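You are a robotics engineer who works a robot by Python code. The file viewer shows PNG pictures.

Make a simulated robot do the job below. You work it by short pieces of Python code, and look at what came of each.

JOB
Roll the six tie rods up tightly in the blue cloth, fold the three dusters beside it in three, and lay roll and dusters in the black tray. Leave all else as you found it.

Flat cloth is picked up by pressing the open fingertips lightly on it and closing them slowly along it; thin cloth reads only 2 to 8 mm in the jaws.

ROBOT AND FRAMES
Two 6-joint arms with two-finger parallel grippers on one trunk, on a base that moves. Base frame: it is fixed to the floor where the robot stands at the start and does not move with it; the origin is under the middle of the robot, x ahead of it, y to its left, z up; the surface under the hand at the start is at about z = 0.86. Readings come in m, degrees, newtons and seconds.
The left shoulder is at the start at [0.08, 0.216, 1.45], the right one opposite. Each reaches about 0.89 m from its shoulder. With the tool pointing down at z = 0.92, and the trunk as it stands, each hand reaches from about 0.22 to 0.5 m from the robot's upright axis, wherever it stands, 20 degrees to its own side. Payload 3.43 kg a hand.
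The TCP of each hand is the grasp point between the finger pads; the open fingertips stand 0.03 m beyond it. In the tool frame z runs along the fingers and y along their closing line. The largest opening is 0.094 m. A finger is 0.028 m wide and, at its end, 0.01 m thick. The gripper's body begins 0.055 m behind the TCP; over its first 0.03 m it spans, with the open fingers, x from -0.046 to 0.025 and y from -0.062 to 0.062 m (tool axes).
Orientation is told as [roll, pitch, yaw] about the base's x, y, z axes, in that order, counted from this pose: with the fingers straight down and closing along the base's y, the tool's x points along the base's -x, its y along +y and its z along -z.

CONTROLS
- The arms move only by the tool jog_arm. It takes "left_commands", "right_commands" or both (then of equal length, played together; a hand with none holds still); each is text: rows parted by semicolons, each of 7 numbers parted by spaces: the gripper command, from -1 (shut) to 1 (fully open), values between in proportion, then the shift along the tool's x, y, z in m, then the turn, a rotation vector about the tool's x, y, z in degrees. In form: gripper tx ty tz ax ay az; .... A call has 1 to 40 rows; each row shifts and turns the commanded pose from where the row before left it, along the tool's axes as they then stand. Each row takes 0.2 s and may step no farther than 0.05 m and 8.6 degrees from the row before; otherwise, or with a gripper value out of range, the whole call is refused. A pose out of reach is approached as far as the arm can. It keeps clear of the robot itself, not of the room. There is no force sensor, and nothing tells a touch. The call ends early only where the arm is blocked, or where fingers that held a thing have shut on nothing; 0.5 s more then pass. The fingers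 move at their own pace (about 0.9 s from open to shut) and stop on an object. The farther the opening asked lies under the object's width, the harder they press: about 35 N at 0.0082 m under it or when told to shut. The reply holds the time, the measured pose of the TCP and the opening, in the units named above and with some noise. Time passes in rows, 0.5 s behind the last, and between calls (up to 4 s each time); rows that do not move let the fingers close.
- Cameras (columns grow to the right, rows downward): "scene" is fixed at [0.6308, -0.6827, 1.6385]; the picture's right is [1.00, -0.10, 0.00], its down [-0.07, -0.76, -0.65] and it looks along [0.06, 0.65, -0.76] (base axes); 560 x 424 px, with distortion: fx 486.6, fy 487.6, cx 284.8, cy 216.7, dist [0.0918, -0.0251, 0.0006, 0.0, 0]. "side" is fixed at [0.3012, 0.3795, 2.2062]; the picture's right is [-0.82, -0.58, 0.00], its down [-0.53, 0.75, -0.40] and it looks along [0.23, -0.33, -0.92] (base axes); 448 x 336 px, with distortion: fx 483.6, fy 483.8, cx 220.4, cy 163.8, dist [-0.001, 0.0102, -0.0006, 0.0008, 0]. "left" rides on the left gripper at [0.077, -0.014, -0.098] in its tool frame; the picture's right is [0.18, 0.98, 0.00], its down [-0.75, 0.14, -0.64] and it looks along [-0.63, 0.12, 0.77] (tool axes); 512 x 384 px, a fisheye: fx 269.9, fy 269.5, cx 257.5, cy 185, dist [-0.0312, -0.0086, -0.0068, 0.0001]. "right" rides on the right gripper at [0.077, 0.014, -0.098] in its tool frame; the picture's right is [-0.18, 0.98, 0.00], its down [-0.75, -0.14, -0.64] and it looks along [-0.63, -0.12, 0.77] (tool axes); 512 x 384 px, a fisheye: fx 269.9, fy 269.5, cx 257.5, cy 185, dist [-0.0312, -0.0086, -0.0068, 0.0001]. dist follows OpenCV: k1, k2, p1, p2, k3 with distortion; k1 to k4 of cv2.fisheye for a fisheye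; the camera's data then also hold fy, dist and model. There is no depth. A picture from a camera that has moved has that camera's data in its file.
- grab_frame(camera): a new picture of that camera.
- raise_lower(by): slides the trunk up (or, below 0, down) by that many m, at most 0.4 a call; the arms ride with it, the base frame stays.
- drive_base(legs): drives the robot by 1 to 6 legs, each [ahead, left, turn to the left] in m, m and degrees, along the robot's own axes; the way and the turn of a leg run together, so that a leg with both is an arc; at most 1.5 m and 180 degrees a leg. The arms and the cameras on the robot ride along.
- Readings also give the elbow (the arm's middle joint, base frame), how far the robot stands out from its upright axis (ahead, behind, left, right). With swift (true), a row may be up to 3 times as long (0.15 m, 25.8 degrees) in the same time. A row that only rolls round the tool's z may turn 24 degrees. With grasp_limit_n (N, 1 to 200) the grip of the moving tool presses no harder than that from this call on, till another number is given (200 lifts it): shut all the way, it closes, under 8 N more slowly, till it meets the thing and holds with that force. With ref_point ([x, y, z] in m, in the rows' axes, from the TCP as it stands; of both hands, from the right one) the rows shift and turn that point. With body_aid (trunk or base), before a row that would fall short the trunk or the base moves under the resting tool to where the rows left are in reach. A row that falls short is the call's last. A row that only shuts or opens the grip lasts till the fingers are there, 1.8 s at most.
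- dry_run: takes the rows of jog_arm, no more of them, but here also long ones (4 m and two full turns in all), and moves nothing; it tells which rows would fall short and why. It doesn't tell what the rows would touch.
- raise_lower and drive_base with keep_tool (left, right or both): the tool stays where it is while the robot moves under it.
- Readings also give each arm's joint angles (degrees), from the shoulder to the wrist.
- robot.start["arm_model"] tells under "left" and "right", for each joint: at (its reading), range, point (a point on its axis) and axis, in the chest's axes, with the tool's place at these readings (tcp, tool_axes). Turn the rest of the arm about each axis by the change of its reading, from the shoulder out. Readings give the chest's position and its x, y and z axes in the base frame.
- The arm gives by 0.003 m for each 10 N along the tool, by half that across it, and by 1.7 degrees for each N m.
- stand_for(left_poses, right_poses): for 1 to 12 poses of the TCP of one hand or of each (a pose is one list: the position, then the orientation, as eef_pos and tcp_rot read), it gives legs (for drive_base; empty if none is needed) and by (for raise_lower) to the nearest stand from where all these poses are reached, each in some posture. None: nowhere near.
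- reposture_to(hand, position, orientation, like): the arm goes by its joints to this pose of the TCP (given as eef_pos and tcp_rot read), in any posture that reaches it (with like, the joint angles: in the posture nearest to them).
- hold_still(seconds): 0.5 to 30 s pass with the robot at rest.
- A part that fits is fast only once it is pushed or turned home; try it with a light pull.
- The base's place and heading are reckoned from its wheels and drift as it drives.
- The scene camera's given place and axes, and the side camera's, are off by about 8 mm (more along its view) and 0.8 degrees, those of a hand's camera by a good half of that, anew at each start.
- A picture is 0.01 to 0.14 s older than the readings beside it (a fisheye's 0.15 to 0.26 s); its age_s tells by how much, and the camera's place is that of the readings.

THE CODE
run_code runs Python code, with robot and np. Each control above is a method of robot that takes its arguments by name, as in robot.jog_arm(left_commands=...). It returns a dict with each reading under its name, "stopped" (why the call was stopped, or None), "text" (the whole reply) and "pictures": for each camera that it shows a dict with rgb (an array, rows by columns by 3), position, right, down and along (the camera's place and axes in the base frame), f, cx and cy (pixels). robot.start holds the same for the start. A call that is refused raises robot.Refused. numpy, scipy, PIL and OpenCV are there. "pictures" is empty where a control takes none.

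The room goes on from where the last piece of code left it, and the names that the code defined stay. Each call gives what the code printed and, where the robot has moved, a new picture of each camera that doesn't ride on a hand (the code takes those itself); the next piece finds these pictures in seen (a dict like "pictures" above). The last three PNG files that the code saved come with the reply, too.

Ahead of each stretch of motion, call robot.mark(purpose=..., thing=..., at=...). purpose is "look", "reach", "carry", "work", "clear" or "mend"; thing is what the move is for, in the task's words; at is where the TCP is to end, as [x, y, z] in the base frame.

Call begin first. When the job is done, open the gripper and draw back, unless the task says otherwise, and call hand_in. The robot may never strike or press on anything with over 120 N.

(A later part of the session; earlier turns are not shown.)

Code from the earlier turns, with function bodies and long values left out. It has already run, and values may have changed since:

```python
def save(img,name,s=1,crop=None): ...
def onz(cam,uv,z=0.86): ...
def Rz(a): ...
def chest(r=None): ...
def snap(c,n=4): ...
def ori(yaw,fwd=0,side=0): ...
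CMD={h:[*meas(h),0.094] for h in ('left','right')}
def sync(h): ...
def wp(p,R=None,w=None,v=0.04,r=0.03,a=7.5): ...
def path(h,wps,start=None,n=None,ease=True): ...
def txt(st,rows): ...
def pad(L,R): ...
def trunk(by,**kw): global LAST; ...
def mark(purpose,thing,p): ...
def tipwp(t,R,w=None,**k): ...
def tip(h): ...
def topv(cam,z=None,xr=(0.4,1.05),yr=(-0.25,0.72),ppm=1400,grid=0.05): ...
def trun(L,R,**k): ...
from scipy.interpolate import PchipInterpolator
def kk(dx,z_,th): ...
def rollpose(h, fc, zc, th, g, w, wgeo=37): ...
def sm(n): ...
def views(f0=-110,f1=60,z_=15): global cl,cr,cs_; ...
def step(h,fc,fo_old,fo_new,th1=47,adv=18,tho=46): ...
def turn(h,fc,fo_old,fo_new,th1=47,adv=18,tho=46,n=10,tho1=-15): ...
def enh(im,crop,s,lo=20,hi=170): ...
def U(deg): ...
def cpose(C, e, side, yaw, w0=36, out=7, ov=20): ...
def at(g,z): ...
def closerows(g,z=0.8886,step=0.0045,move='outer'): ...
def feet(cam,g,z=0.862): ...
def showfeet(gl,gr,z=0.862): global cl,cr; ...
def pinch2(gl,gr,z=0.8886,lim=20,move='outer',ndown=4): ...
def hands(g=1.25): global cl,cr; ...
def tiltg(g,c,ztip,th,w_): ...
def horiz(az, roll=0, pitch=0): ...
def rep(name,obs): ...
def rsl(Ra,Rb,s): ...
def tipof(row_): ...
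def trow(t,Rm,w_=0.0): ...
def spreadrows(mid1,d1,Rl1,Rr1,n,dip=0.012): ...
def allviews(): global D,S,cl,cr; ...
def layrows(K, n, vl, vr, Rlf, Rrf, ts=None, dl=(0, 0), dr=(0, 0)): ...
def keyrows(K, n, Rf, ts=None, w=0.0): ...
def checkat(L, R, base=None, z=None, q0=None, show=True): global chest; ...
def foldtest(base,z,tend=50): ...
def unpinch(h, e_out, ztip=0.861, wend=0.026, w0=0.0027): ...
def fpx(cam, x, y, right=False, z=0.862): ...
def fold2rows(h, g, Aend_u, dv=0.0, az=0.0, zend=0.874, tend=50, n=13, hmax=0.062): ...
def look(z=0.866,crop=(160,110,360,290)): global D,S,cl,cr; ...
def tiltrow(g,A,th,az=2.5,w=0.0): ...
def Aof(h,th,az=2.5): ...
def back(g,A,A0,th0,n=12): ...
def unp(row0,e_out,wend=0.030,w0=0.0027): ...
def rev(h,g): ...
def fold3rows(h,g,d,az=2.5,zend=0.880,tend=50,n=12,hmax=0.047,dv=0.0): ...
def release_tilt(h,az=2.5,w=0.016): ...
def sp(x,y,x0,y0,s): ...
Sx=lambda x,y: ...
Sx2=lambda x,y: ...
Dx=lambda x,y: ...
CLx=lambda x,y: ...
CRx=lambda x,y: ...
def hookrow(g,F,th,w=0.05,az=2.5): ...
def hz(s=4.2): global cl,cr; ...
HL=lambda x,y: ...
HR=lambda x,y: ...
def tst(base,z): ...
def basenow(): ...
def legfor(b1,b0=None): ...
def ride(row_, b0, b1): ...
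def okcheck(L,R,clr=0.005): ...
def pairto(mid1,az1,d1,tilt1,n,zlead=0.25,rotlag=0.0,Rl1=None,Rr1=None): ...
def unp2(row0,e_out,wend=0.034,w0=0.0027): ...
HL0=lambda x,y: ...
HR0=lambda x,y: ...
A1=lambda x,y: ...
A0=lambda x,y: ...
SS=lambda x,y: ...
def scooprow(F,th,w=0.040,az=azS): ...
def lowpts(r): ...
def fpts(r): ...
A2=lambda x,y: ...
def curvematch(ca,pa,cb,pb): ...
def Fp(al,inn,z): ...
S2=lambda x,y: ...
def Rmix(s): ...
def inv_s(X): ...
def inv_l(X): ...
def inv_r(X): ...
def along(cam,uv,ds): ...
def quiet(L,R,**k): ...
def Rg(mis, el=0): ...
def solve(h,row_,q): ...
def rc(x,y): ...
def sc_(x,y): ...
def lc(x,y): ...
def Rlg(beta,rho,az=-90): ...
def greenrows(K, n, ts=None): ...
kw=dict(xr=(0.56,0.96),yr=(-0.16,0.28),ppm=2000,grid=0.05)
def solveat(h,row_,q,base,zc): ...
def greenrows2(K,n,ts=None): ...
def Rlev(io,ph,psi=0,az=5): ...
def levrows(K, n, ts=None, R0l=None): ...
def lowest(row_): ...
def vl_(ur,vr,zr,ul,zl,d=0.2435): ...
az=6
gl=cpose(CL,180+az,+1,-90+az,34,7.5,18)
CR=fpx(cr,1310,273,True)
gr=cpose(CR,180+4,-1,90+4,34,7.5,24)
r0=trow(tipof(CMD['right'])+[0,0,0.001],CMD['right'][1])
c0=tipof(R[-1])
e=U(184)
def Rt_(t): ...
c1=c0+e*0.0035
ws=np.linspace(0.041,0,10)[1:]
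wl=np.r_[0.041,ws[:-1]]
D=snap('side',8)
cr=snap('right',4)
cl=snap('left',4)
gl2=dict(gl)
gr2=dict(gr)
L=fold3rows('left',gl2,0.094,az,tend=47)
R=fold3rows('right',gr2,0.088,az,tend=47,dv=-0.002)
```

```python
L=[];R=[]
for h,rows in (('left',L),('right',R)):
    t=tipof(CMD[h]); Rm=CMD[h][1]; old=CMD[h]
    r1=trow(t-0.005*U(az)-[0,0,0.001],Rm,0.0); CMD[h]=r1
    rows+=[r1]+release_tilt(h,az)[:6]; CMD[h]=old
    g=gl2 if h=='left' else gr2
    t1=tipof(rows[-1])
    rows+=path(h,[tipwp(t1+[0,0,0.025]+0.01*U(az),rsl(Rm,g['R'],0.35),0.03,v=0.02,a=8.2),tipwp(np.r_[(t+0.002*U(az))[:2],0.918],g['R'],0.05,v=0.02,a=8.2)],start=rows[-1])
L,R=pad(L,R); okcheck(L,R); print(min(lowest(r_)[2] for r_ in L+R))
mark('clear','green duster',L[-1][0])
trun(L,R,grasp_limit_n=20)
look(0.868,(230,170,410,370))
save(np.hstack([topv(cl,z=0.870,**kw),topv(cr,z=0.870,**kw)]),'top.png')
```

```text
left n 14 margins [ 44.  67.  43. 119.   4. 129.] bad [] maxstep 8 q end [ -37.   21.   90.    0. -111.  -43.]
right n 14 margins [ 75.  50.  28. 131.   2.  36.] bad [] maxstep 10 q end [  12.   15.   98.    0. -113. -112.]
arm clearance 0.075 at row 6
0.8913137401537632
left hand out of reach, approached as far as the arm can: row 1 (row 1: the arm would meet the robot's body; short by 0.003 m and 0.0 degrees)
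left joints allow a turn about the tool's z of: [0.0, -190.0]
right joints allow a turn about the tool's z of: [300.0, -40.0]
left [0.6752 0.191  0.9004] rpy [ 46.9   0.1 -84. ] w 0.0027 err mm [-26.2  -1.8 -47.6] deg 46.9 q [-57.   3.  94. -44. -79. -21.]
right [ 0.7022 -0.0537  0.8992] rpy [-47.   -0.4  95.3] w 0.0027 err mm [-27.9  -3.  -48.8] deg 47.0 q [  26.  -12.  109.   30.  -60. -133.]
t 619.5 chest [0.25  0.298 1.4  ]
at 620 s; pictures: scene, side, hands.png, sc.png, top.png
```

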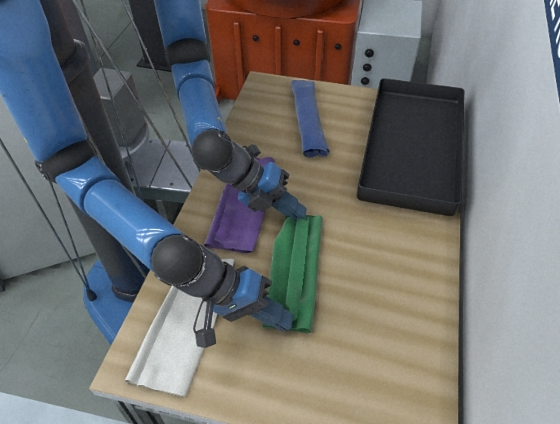

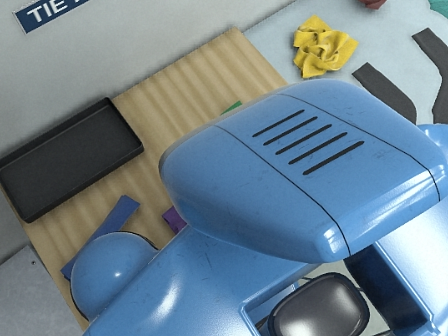

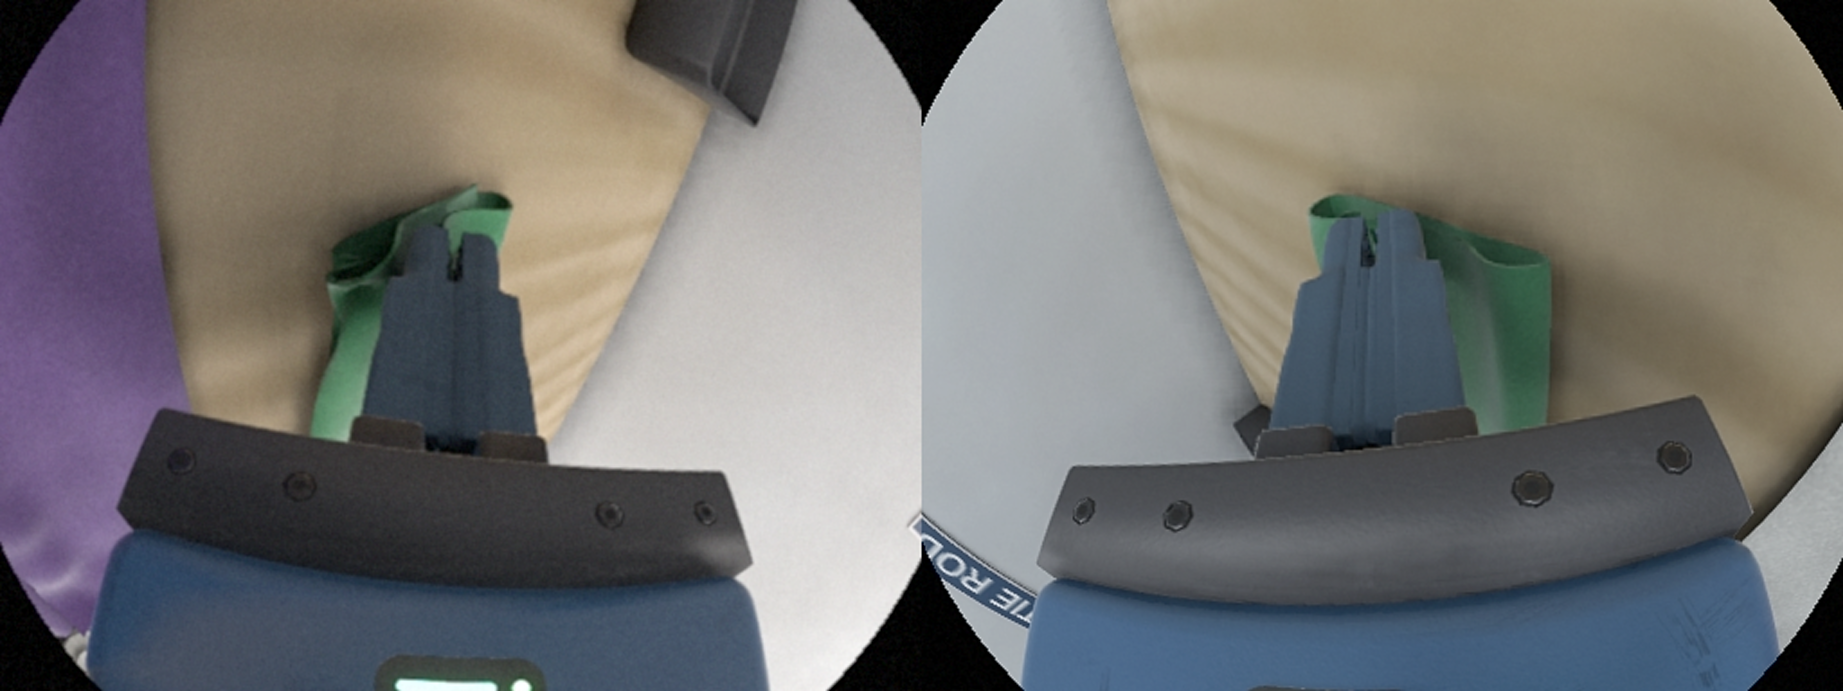

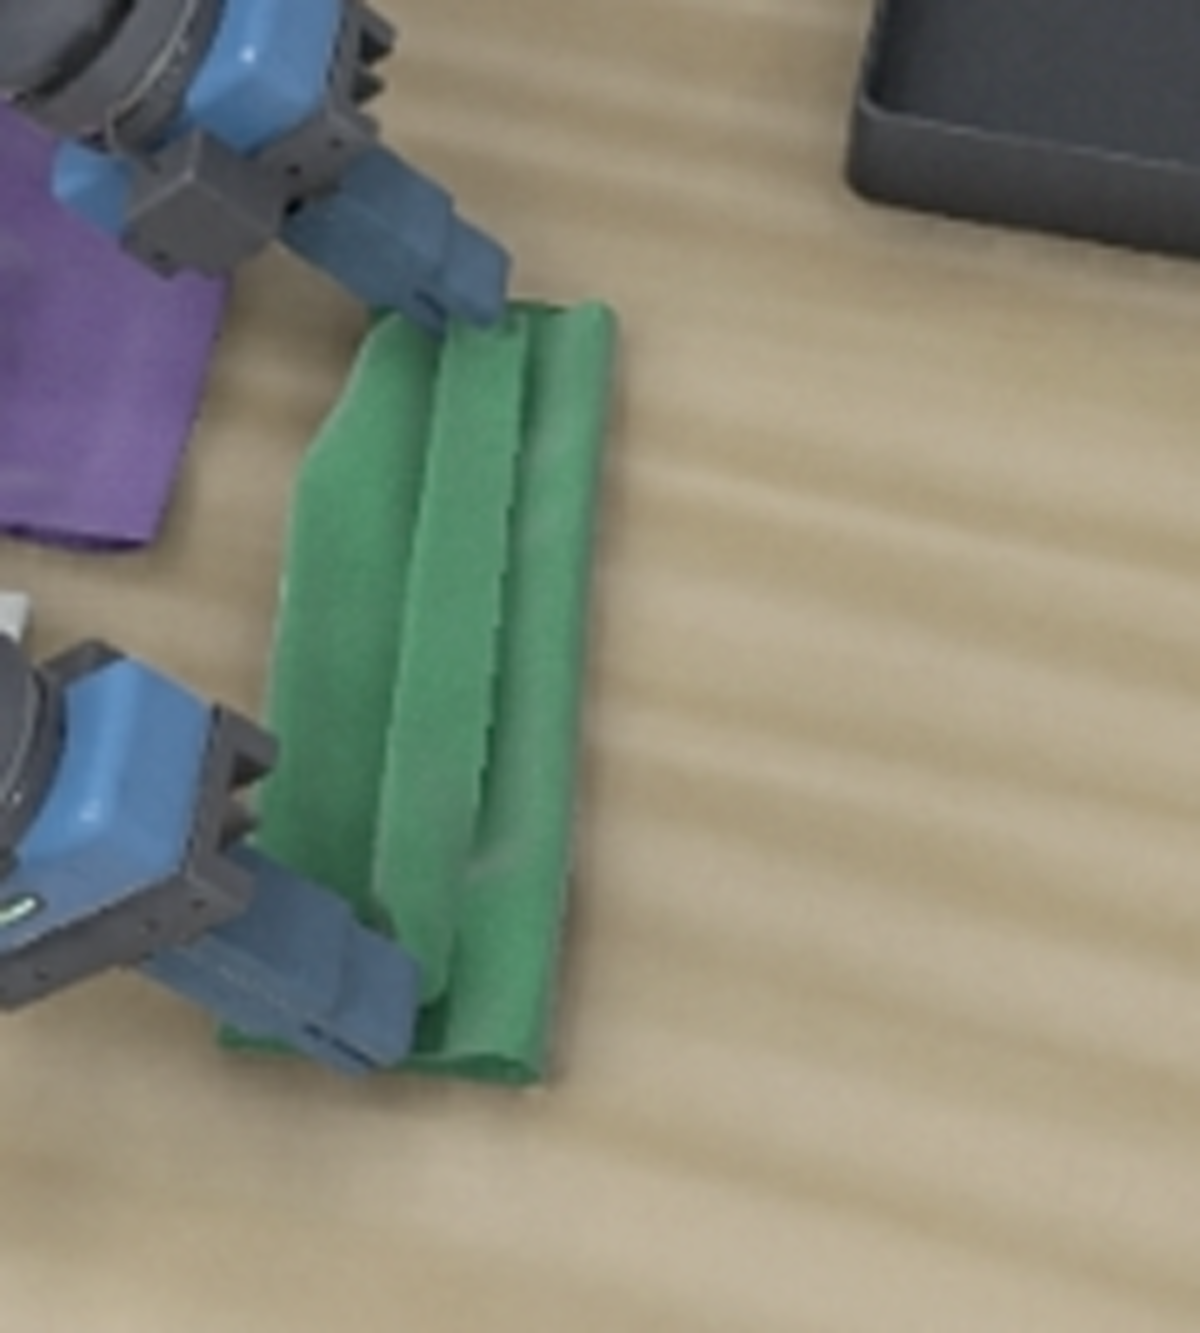

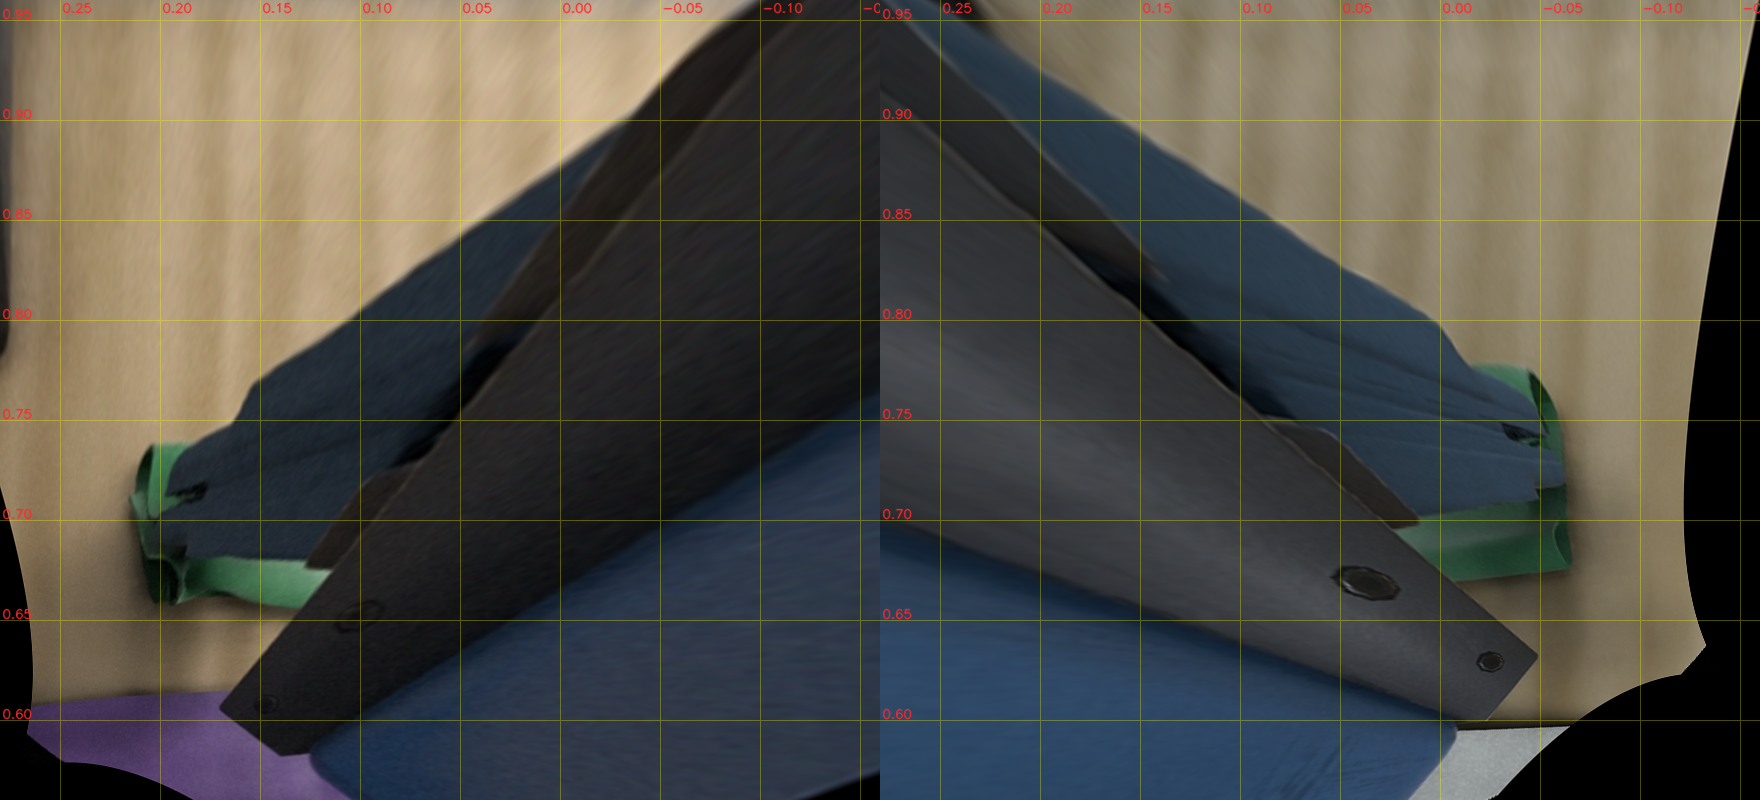

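```python
for h in CMD: sync(h); CMD[h][2]=0.0
L=[];R=[]
for h,rows in (('left',L),('right',R)):
    t=tipof(CMD[h]); Rm=CMD[h][1]; g=gl2 if h=='left' else gr2
    rr=release_tilt(h,az)[:6]
    rows+=[trow(tipof(r_),rsl(Rm,g['R'],s_),r_[2]) for r_,s_ in zip(rr,[0,0.02,0.08,0.18,0.32,0.47])]
    t1=tipof(rows[-1])
    rows+=path(h,[tipwp(t1+[0,0,0.022]+0.006*U(az),rsl(Rm,g['R'],0.72),0.03,v=0.02,a=8.2),tipwp(np.r_[(t-0.002*U(az))[:2],0.916],g['R'],0.05,v=0.02,a=8.2)],start=rows[-1])
L,R=pad(L,R); okcheck(L,R)
d_=robot.dry_run(left_commands=txt(CMD['left'],L),right_commands=txt(CMD['right'],R)); print(d_['text'][:600])
```

```text
left n 11 margins [ 50.  69.  45. 120.   4. 130.] bad [] maxstep 7 q end [ -37.   20.   91.    0. -111.  -42.]
right n 11 margins [ 81.  54.  31. 134.   1.  39.] bad [] maxstep 10 q end [  13.   14.  100.   -0. -114. -112.]
arm clearance 0.091 at row 0
every row is in reach
at 620 s; pictures: scene, side
```

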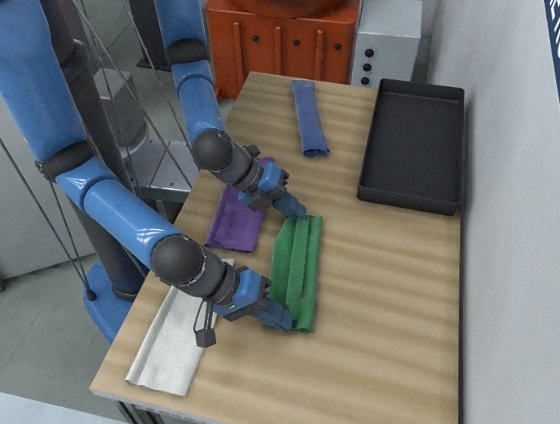

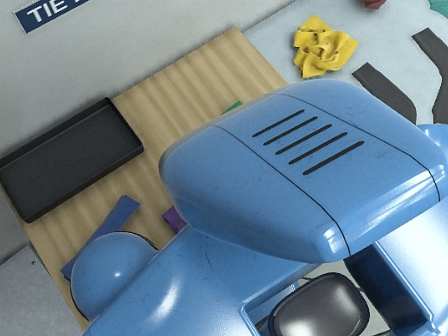

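```python
def dry(L,R):
    L,R=pad(L,R); k={h+'_commands':txt(CMD[h],x[:40]) for h,x in (('left',L),('right',R)) if x}
    t=robot.dry_run(**k)['text']; print('dry:',t[:300]); assert t.startswith('every row'),'dry run failed'
mark('clear','green duster',L[-1][0])
trun(L,R,grasp_limit_n=20)
look(0.868,(230,170,410,370))
save(np.hstack([topv(cl,z=0.872,**kw),topv(cr,z=0.872,**kw)]),'top.png')
```

```text
left joints allow a turn about the tool's z of: [130.0, -210.0]
right joints allow a turn about the tool's z of: [280.0, -60.0]
left [0.6947 0.1931 0.946 ] rpy [  0.   -0.1 -83.8] w 0.0498 err mm [-0.2 -0.  -0. ] deg 0.2 q [ -37.   20.   91.    0. -111.  -42.]
right [ 0.7214 -0.052   0.9456] rpy [-0.1 -0.3 95.1] w 0.0505 err mm [-0.7 -0.2 -0.4] deg 0.3 q [  13.   14.  100.    0. -114. -112.]
t 622.9 chest [0.25  0.297 1.4  ]
at 623 s; pictures: scene, side, hands.png, sc.png, top.png
```

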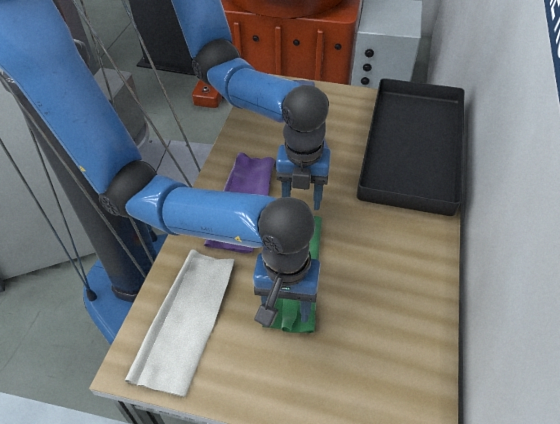

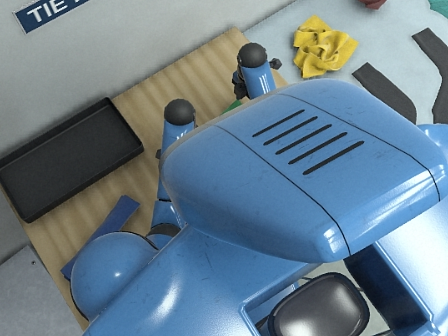

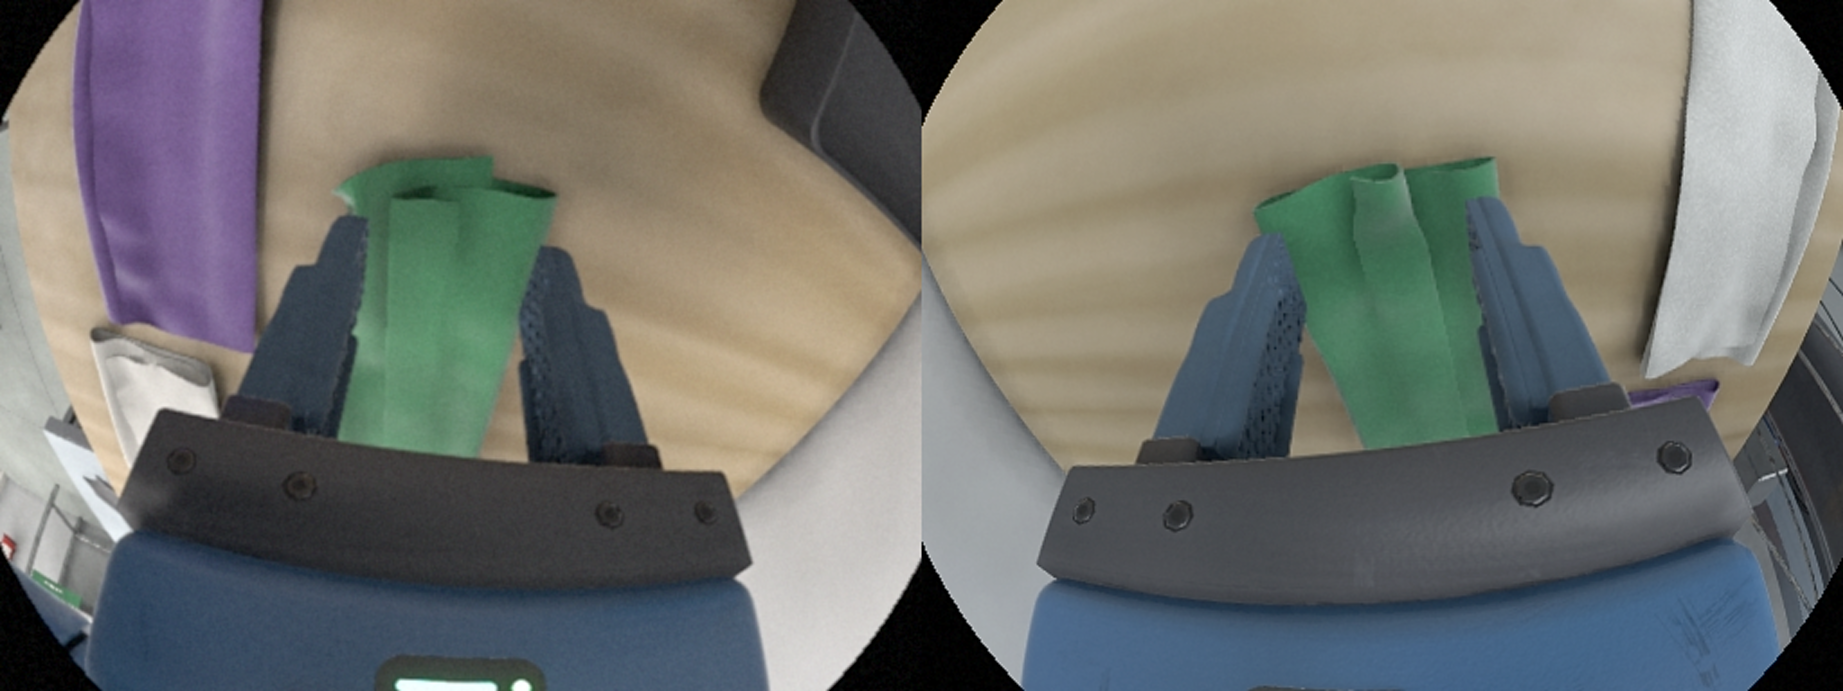

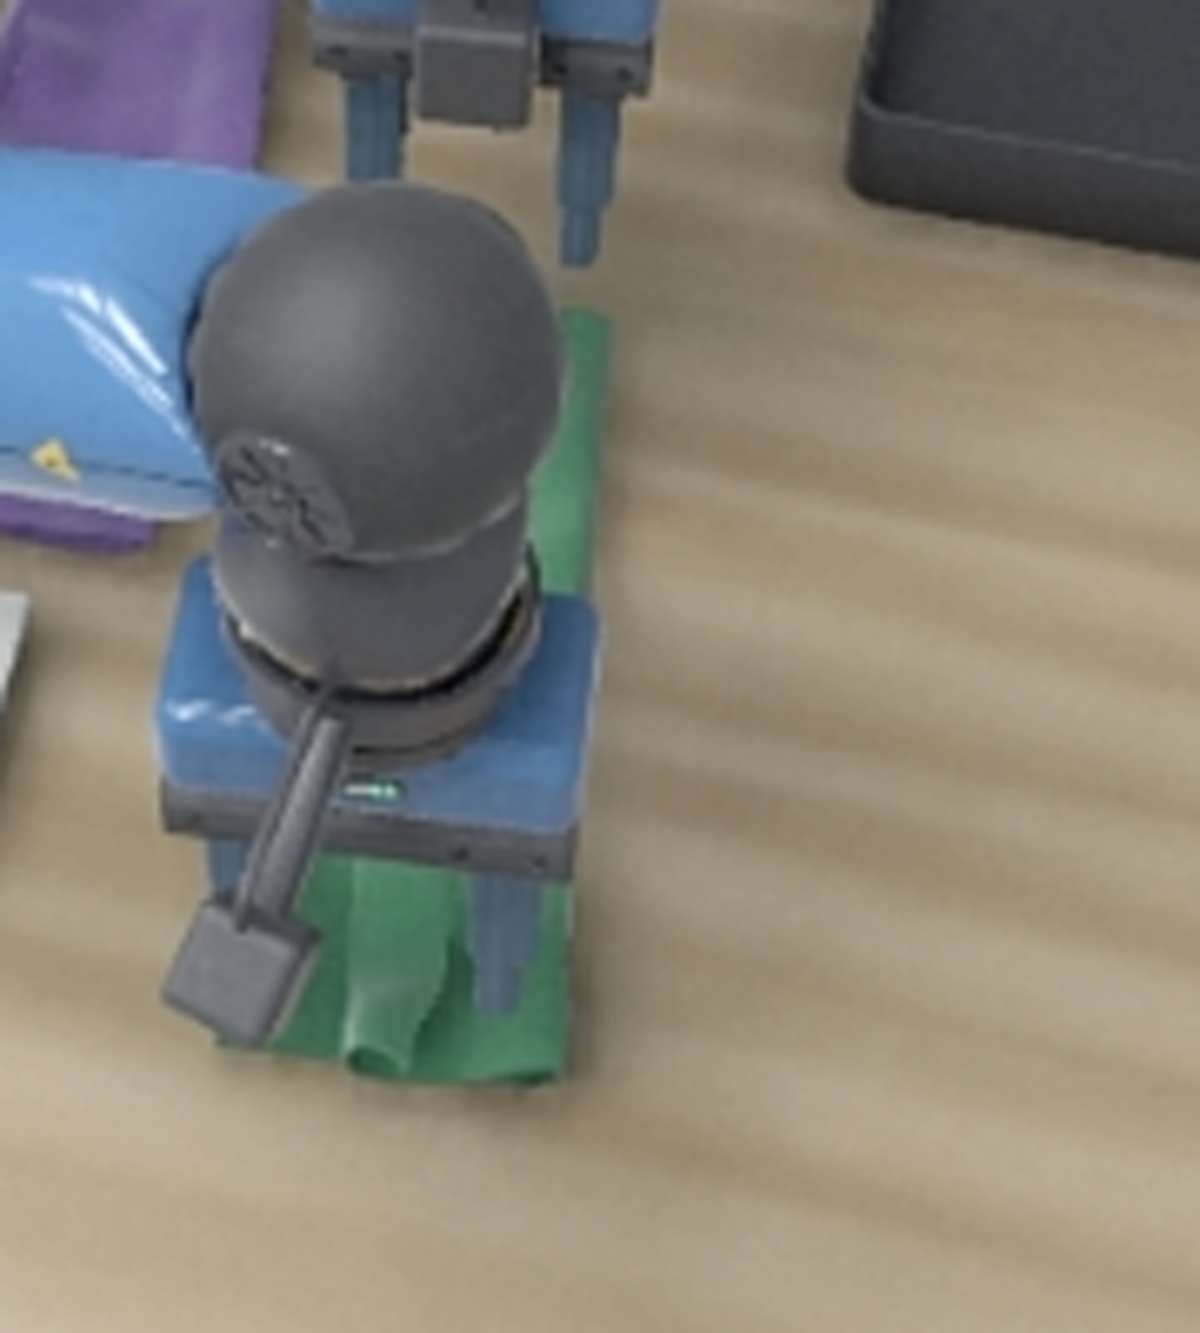

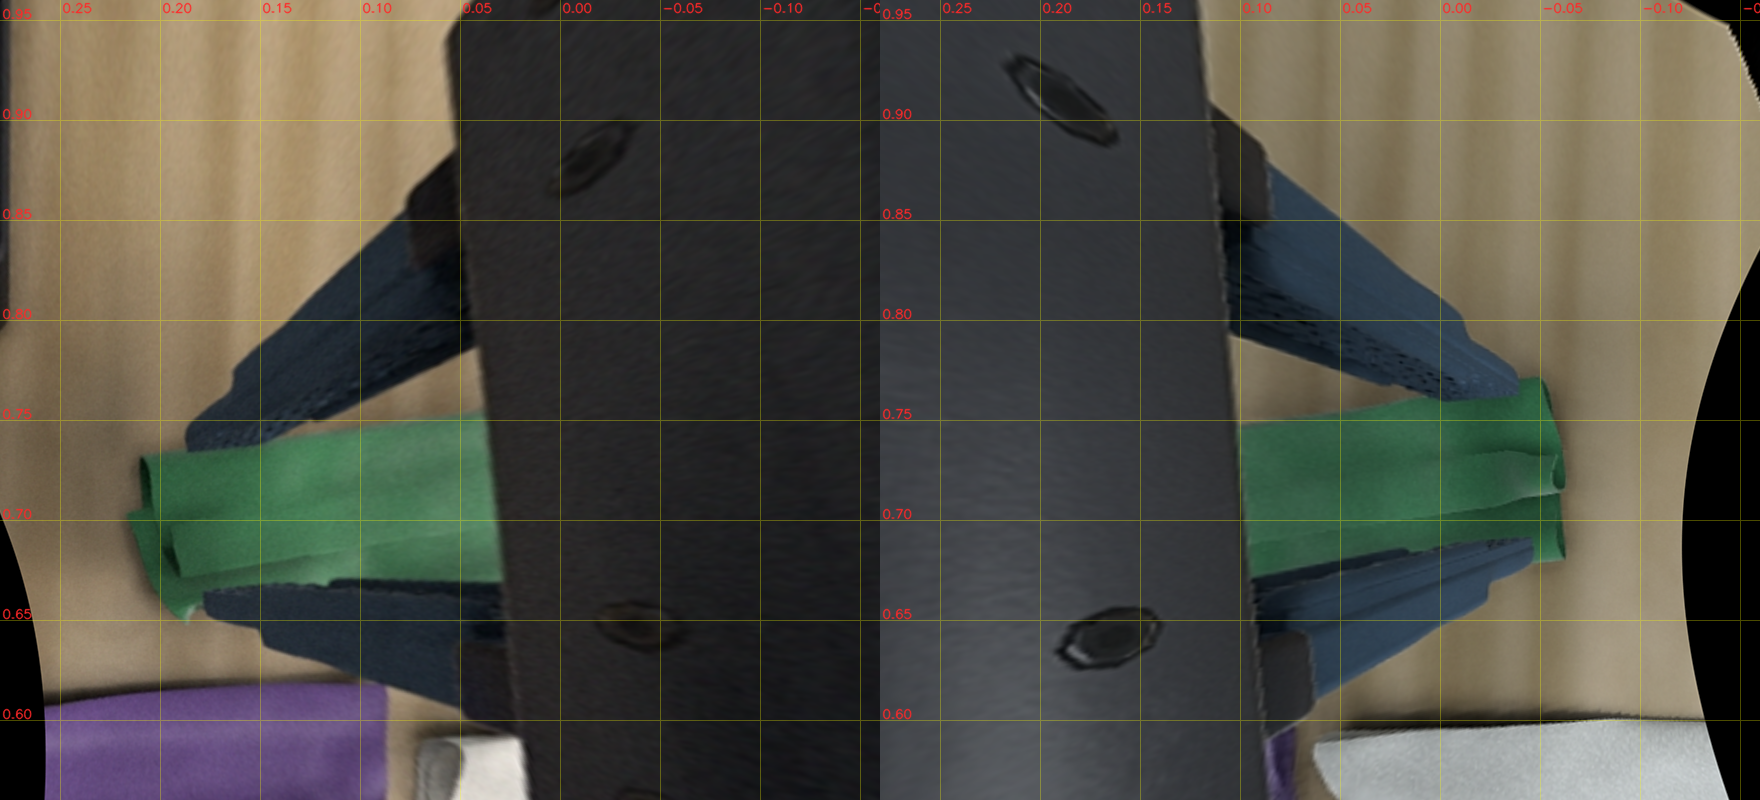

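```python
cl=snap('left',8); cr=snap('right',8); S=snap('scene',8)
save(enh(cl['rgb'],(170,70,330,200),9,20,170),'a.png')
save(enh(cr['rgb'],(170,70,330,200),9,20,170),'b.png')
save(enh(S['rgb'],(260,300,330,345),20,20,180),'c.png')
```

```text
at 623 s; pictures: a.png, b.png, c.png
```

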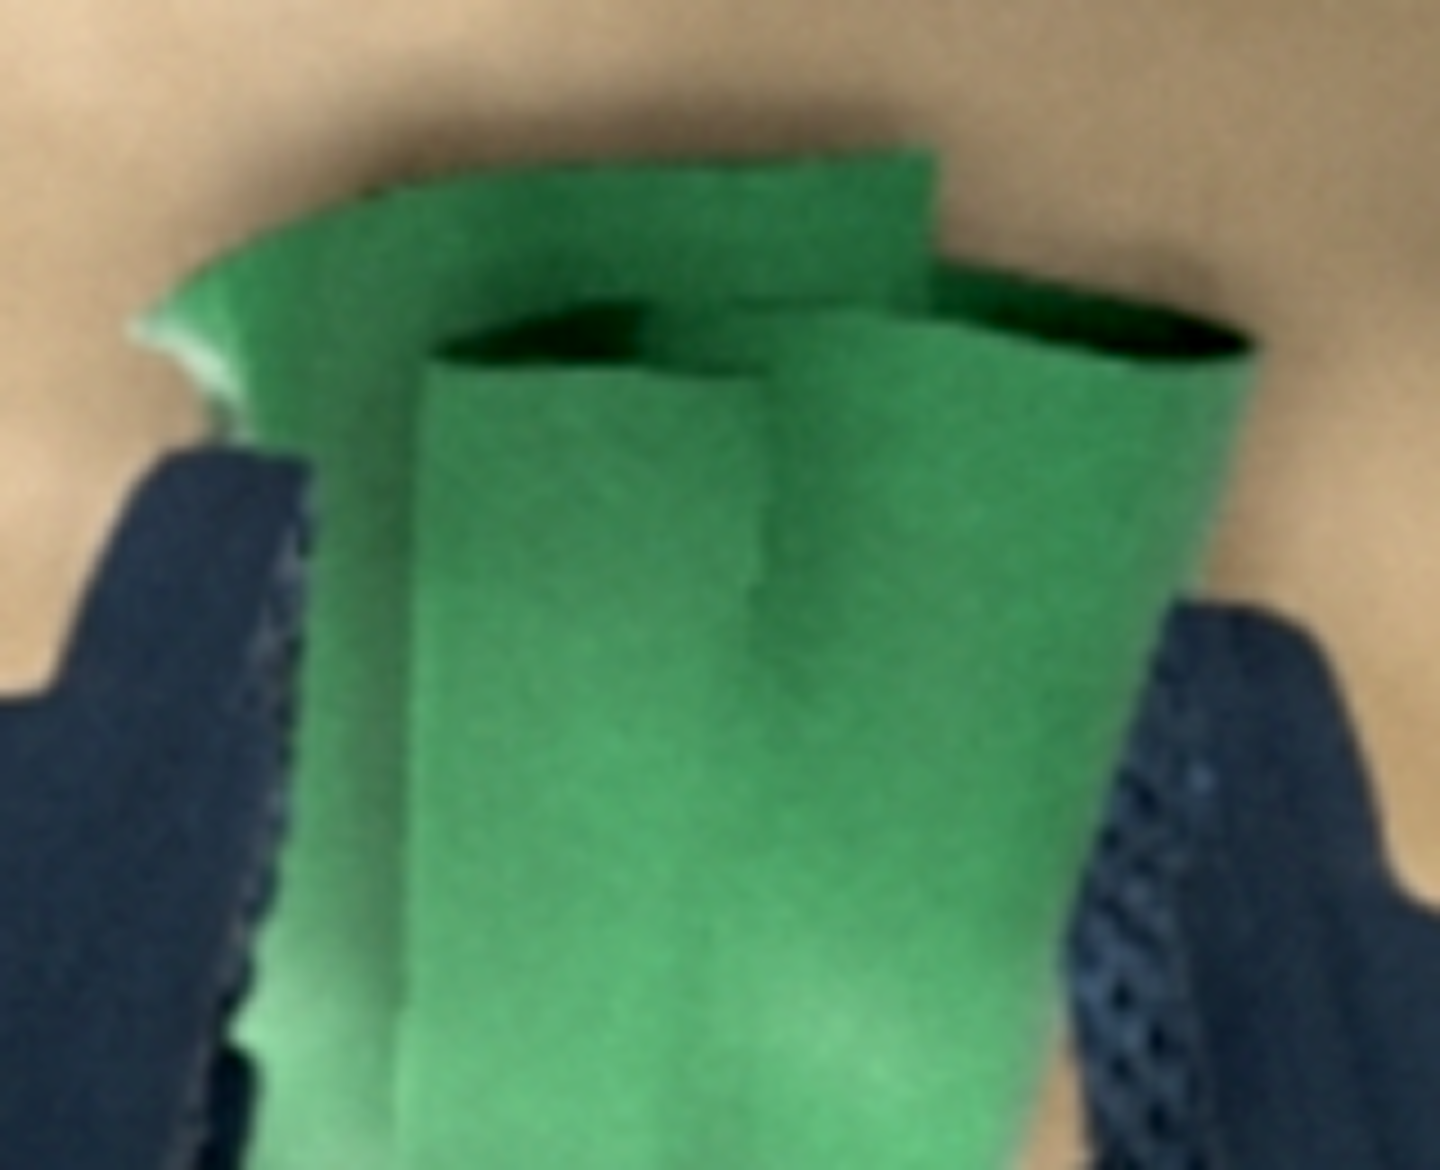

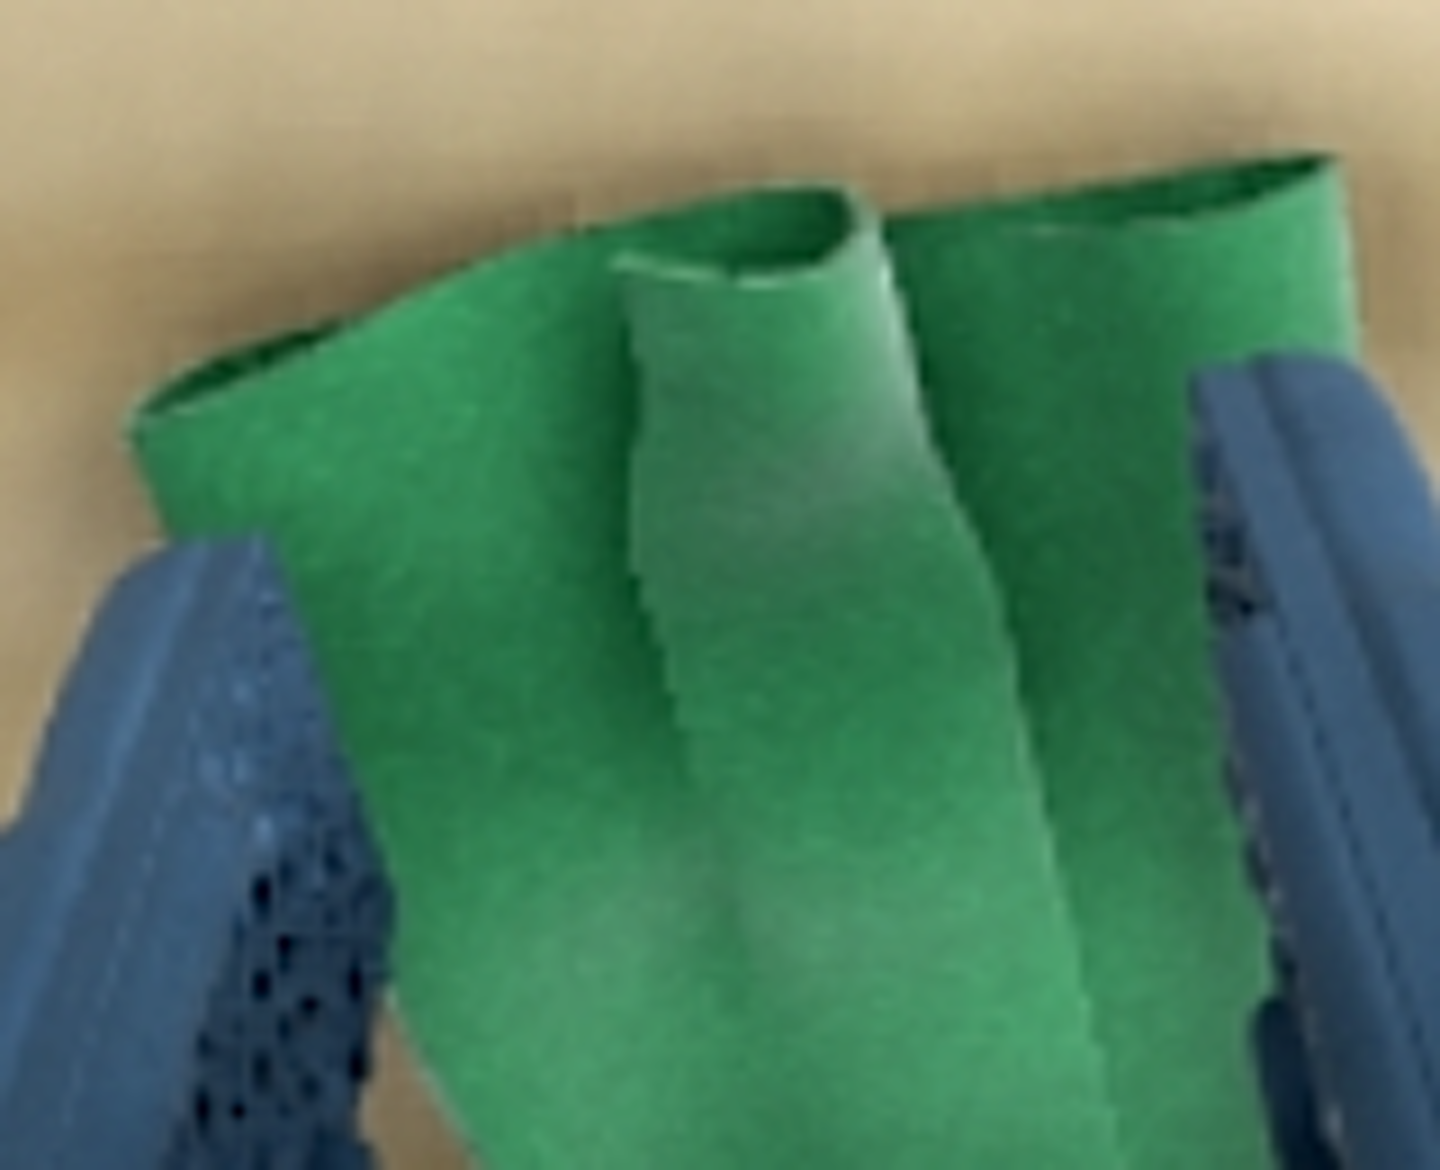

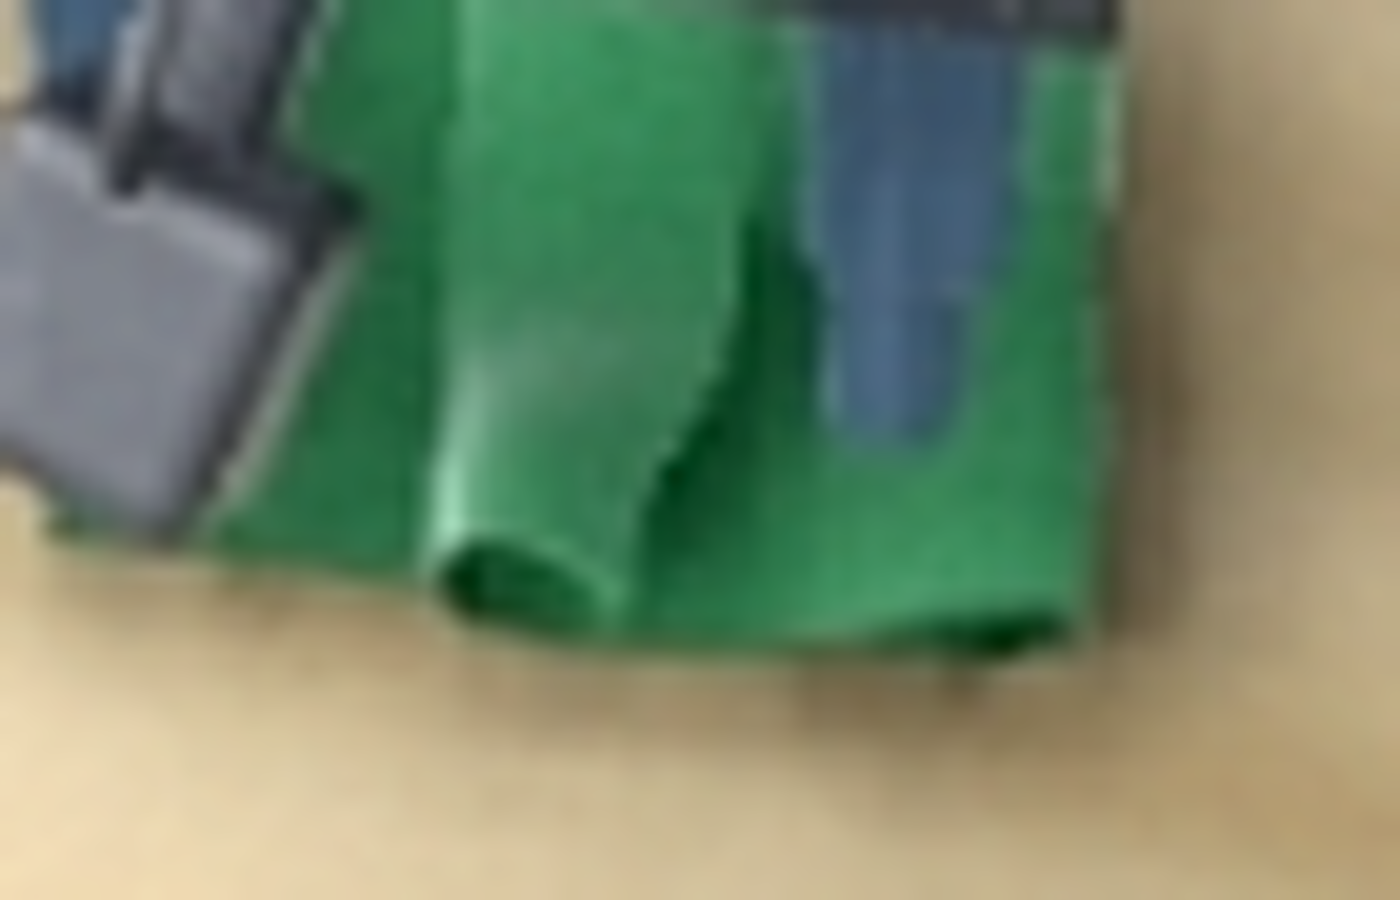

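```python
T0=tip('right')
def rc(x,y): return sp(x,y,170,70,9)
def sc_(x,y): return sp(x,y,260,300,20)
print('strip edge'); curvematch(cr,[rc(612,262),rc(635,400),rc(632,520),rc(660,640),rc(690,770)],S,[sc_(622,615),sc_(640,510),sc_(700,410),sc_(745,280),sc_(765,120),sc_(775,0)])
for nm,a,b in [('corner',rc(612,262),sc_(622,612)),('loop top',rc(770,285),sc_(500,538)),('fold',rc(865,215),sc_(432,575)),('top layer edge',rc(600,228),sc_(640,655)),('far crease',rc(132,422),sc_(1085,625)),('near crease',rc(1338,160),sc_(45,525))]:
    rep(nm,[(cr,a),(S,b)])
for nm,a in [('strip corner',rc(768,375)),('edge',rc(755,560)),('fold',rc(428,355)),('top layer edge',rc(800,303)),('far crease',rc(1262,348))]:
    print(nm,[onz(cl,a,z_).round(4) for z_ in (0.866,0.872,0.878,0.884)])
```

```text
strip edge
[ 0.7333 -0.0572  0.8696] 0.0
[ 0.7333 -0.045   0.8681] 0.0
[ 0.7353 -0.0326  0.8643] 0.0
[ 0.7353 -0.0167  0.8567] 0.02
[ 0.7341 -0.0045  0.859 ] 0.01
corner [ 0.733 -0.057  0.868] dist 0.049 [array([ 0.2, -0.6]), array([ 0.2, -0.2])]
loop top [ 0.722 -0.056  0.873] dist 0.042 [array([ 0.1, -0.2]), array([ 0., -0.])]
fold [ 0.715 -0.056  0.863] dist 0.054 [array([-0.5,  0.8]), array([-0.3,  0.2])]
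top layer edge [ 0.735 -0.057  0.859] dist 0.058 [array([ 0.2, -0.4]), array([ 0.1, -0.1])]
far crease [ 0.773 -0.048  0.867] dist 0.071 [array([ 0. , -0.4]), array([ 0.1, -0.1])]
near crease [ 0.681 -0.062  0.87 ] dist 0.062 [array([-1.7, -0.5]), array([-0.5, -0.4])]
strip corner [array([0.6977, 0.193 , 0.866 ]), array([0.697 , 0.1957, 0.872 ]), array([0.6962, 0.1984, 0.878 ]), array([0.6955, 0.2011, 0.884 ])]
edge [array([0.7015, 0.1763, 0.866 ]), array([0.7006, 0.1795, 0.872 ]), array([0.6998, 0.1828, 0.878 ]), array([0.6989, 0.1861, 0.884 ])]
fold [array([0.6712, 0.1873, 0.866 ]), array([0.6713, 0.1902, 0.872 ]), array([0.6715, 0.1931, 0.878 ]), array([0.6717, 0.196 , 0.884 ])]
top layer edge [array([0.6983, 0.1998, 0.866 ]), array([0.6975, 0.2022, 0.872 ]), array([0.6968, 0.2047, 0.878 ]), array([0.696 , 0.2071, 0.884 ])]
far crease [array([0.7344, 0.2074, 0.866 ]), array([0.7324, 0.2096, 0.872 ]), array([0.7304, 0.2118, 0.878 ]), array([0.7285, 0.214 , 0.884 ])]
at 623 s; pictures: none, as the robot has not moved
```

```python
cp,cR=chest()
gl3=dict(R=ori(-90+7)); gr3=dict(R=ori(90+7))
def hookpath(g,Fe,fold,v,z0,th0,th1,n=9):
    # Fe: u of the strip's edge, fold: u of its fold, at the finger's v
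    f=U(7); base=np.array([Fe,v,0.]); w_=Fe-fold
    K=np.array([[0.008,z0,th0],[-0.003,z0+0.0015,th0],[-0.55*w_,z0+0.009,th0*0.85+th1*0.15],[-w_-0.002,z0+0.015,(th0+th1)/2],[-w_-0.014,z0+0.012,th0*0.2+th1*0.8],[-w_-0.026,z0+0.006,th1]])
    Q=PchipInterpolator(np.linspace(0,1,6),K)(np.linspace(0,1,n+1))
    return [hookrow(g,base+f*q[0]+[0,0,q[1]],q[2],az=7) for q in Q]
Lh=hookpath(gl3,0.699,0.673,0.186,0.870,-13,-8); Rh=hookpath(gr3,0.734,0.711,-0.045,0.869,-13,-6)
for zc in (1.40,1.43,1.46):
    print(zc); checkat(Lh,Rh,z=zc)
print(tipof(Lh[0]),tipof(Rh[0]))
```

```text
1.4
left n 10 margins [ 65.  82.  57. 154.   3. 131.] bad [] maxstep 3 q end [ -42.   16.   90.    7. -110.  -34.]
right n 10 margins [ 93.  73.  45. 159.  -2.  55.] bad [1, 2, 3, 4, 5, 6, 7] maxstep 3 q end [  14.    7.  102.   -3. -114. -117.]
arm clearance 0.105 at row 9
1.43
left n 10 margins [ 65.  81.  61. 154.   8. 130.] bad [] maxstep 3 q end [ -42.   15.   86.    7. -105.  -35.]
right n 10 margins [ 93.  72.  50. 159.   3.  55.] bad [] maxstep 3 q end [  14.    6.   97.   -3. -109. -117.]
arm clearance 0.107 at row 9
1.46
left n 10 margins [ 65.  81.  63. 154.  13. 129.] bad [] maxstep 3 q end [ -42.   15.   80.    7. -100.  -36.]
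right n 10 margins [ 93.  72.  55. 159.   8.  56.] bad [] maxstep 4 q end [  14.    6.   92.   -3. -103. -116.]
arm clearance 0.106 at row 9
[0.6828 0.184  0.8756] [ 0.7178 -0.047   0.8746]
at 623 s; pictures: none, as the robot has not moved
```

```python
mark('work','turn the last strip of the green duster over',Lh[-1][0])
trunk(0.05,keep_tool='both')
for h in CMD: sync(h)
cp,cR=chest()
L=path('left',[wp(Lh[0][0]+[0.002,0,0.016],Lh[0][1],0.05,v=0.02,r=0.012),wp(Lh[0][0],Lh[0][1],0.05,v=0.012)],n=6)+Lh[1:]
R=path('right',[wp(Rh[0][0]+[0.002,0,0.016],Rh[0][1],0.05,v=0.02,r=0.012),wp(Rh[0][0],Rh[0][1],0.05,v=0.012)],n=6)+Rh[1:]
L+=path('left',[tipwp((0.672,0.186,0.925),gl3['R'],0.05,v=0.02)],start=L[-1]); R+=path('right',[tipwp((0.705,-0.04,0.925),gr3['R'],0.05,v=0.02)],start=R[-1])
L,R=pad(L,R); okcheck(L,R); dry(L,R)
trun(L,R)
look(0.868,(230,170,410,370))
save(np.hstack([topv(cl,z=0.870,**kw),topv(cr,z=0.870,**kw)]),'top.png')
```

```text
left [0.6955 0.1928 0.9453] rpy [  0.   -0.1 -83.7] w 0.0498 err mm [ 0.5 -0.3 -0.7] deg 0.3 q [ -37.   18.   84.    0. -102.  -42.]
right [ 0.7221 -0.052   0.9451] rpy [-0.2 -0.3 95.1] w 0.0505 err mm [-0.  -0.3 -0.9] deg 0.4 q [  13.   12.   93.    0. -105. -112.]
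t 624.3 chest [0.25  0.297 1.449]
left n 20 margins [ 65.  81.  59. 154.  10. 129.] bad [] maxstep 5 q end [ -40.   17.   88.    0. -105.  -38.]
right n 20 margins [ 93.  72.  49. 159.   6.  56.] bad [] maxstep 5 q end [  12.    9.   98.   -0. -108. -113.]
arm clearance 0.104 at row 19
dry: every row is in reach
left joints allow a turn about the tool's z of: [130.0, -210.0]
right joints allow a turn about the tool's z of: [280.0, -50.0]
left [0.6722 0.1858 0.9554] rpy [  0.   -0.1 -83. ] w 0.0498 err mm [ 0.2 -0.2  0.4] deg 0.1 q [ -40.   17.   89.    0. -105.  -38.]
right [ 0.7055 -0.0398  0.9559] rpy [ 0.4  0.1 97. ] w 0.0505 err mm [0.5 0.2 0.9] deg 0.4 q [  12.   10.   98.   -0. -108. -113.]
t 628.6 chest [0.251 0.297 1.449]
at 629 s; pictures: scene, side, hands.png, sc.png, top.png
```

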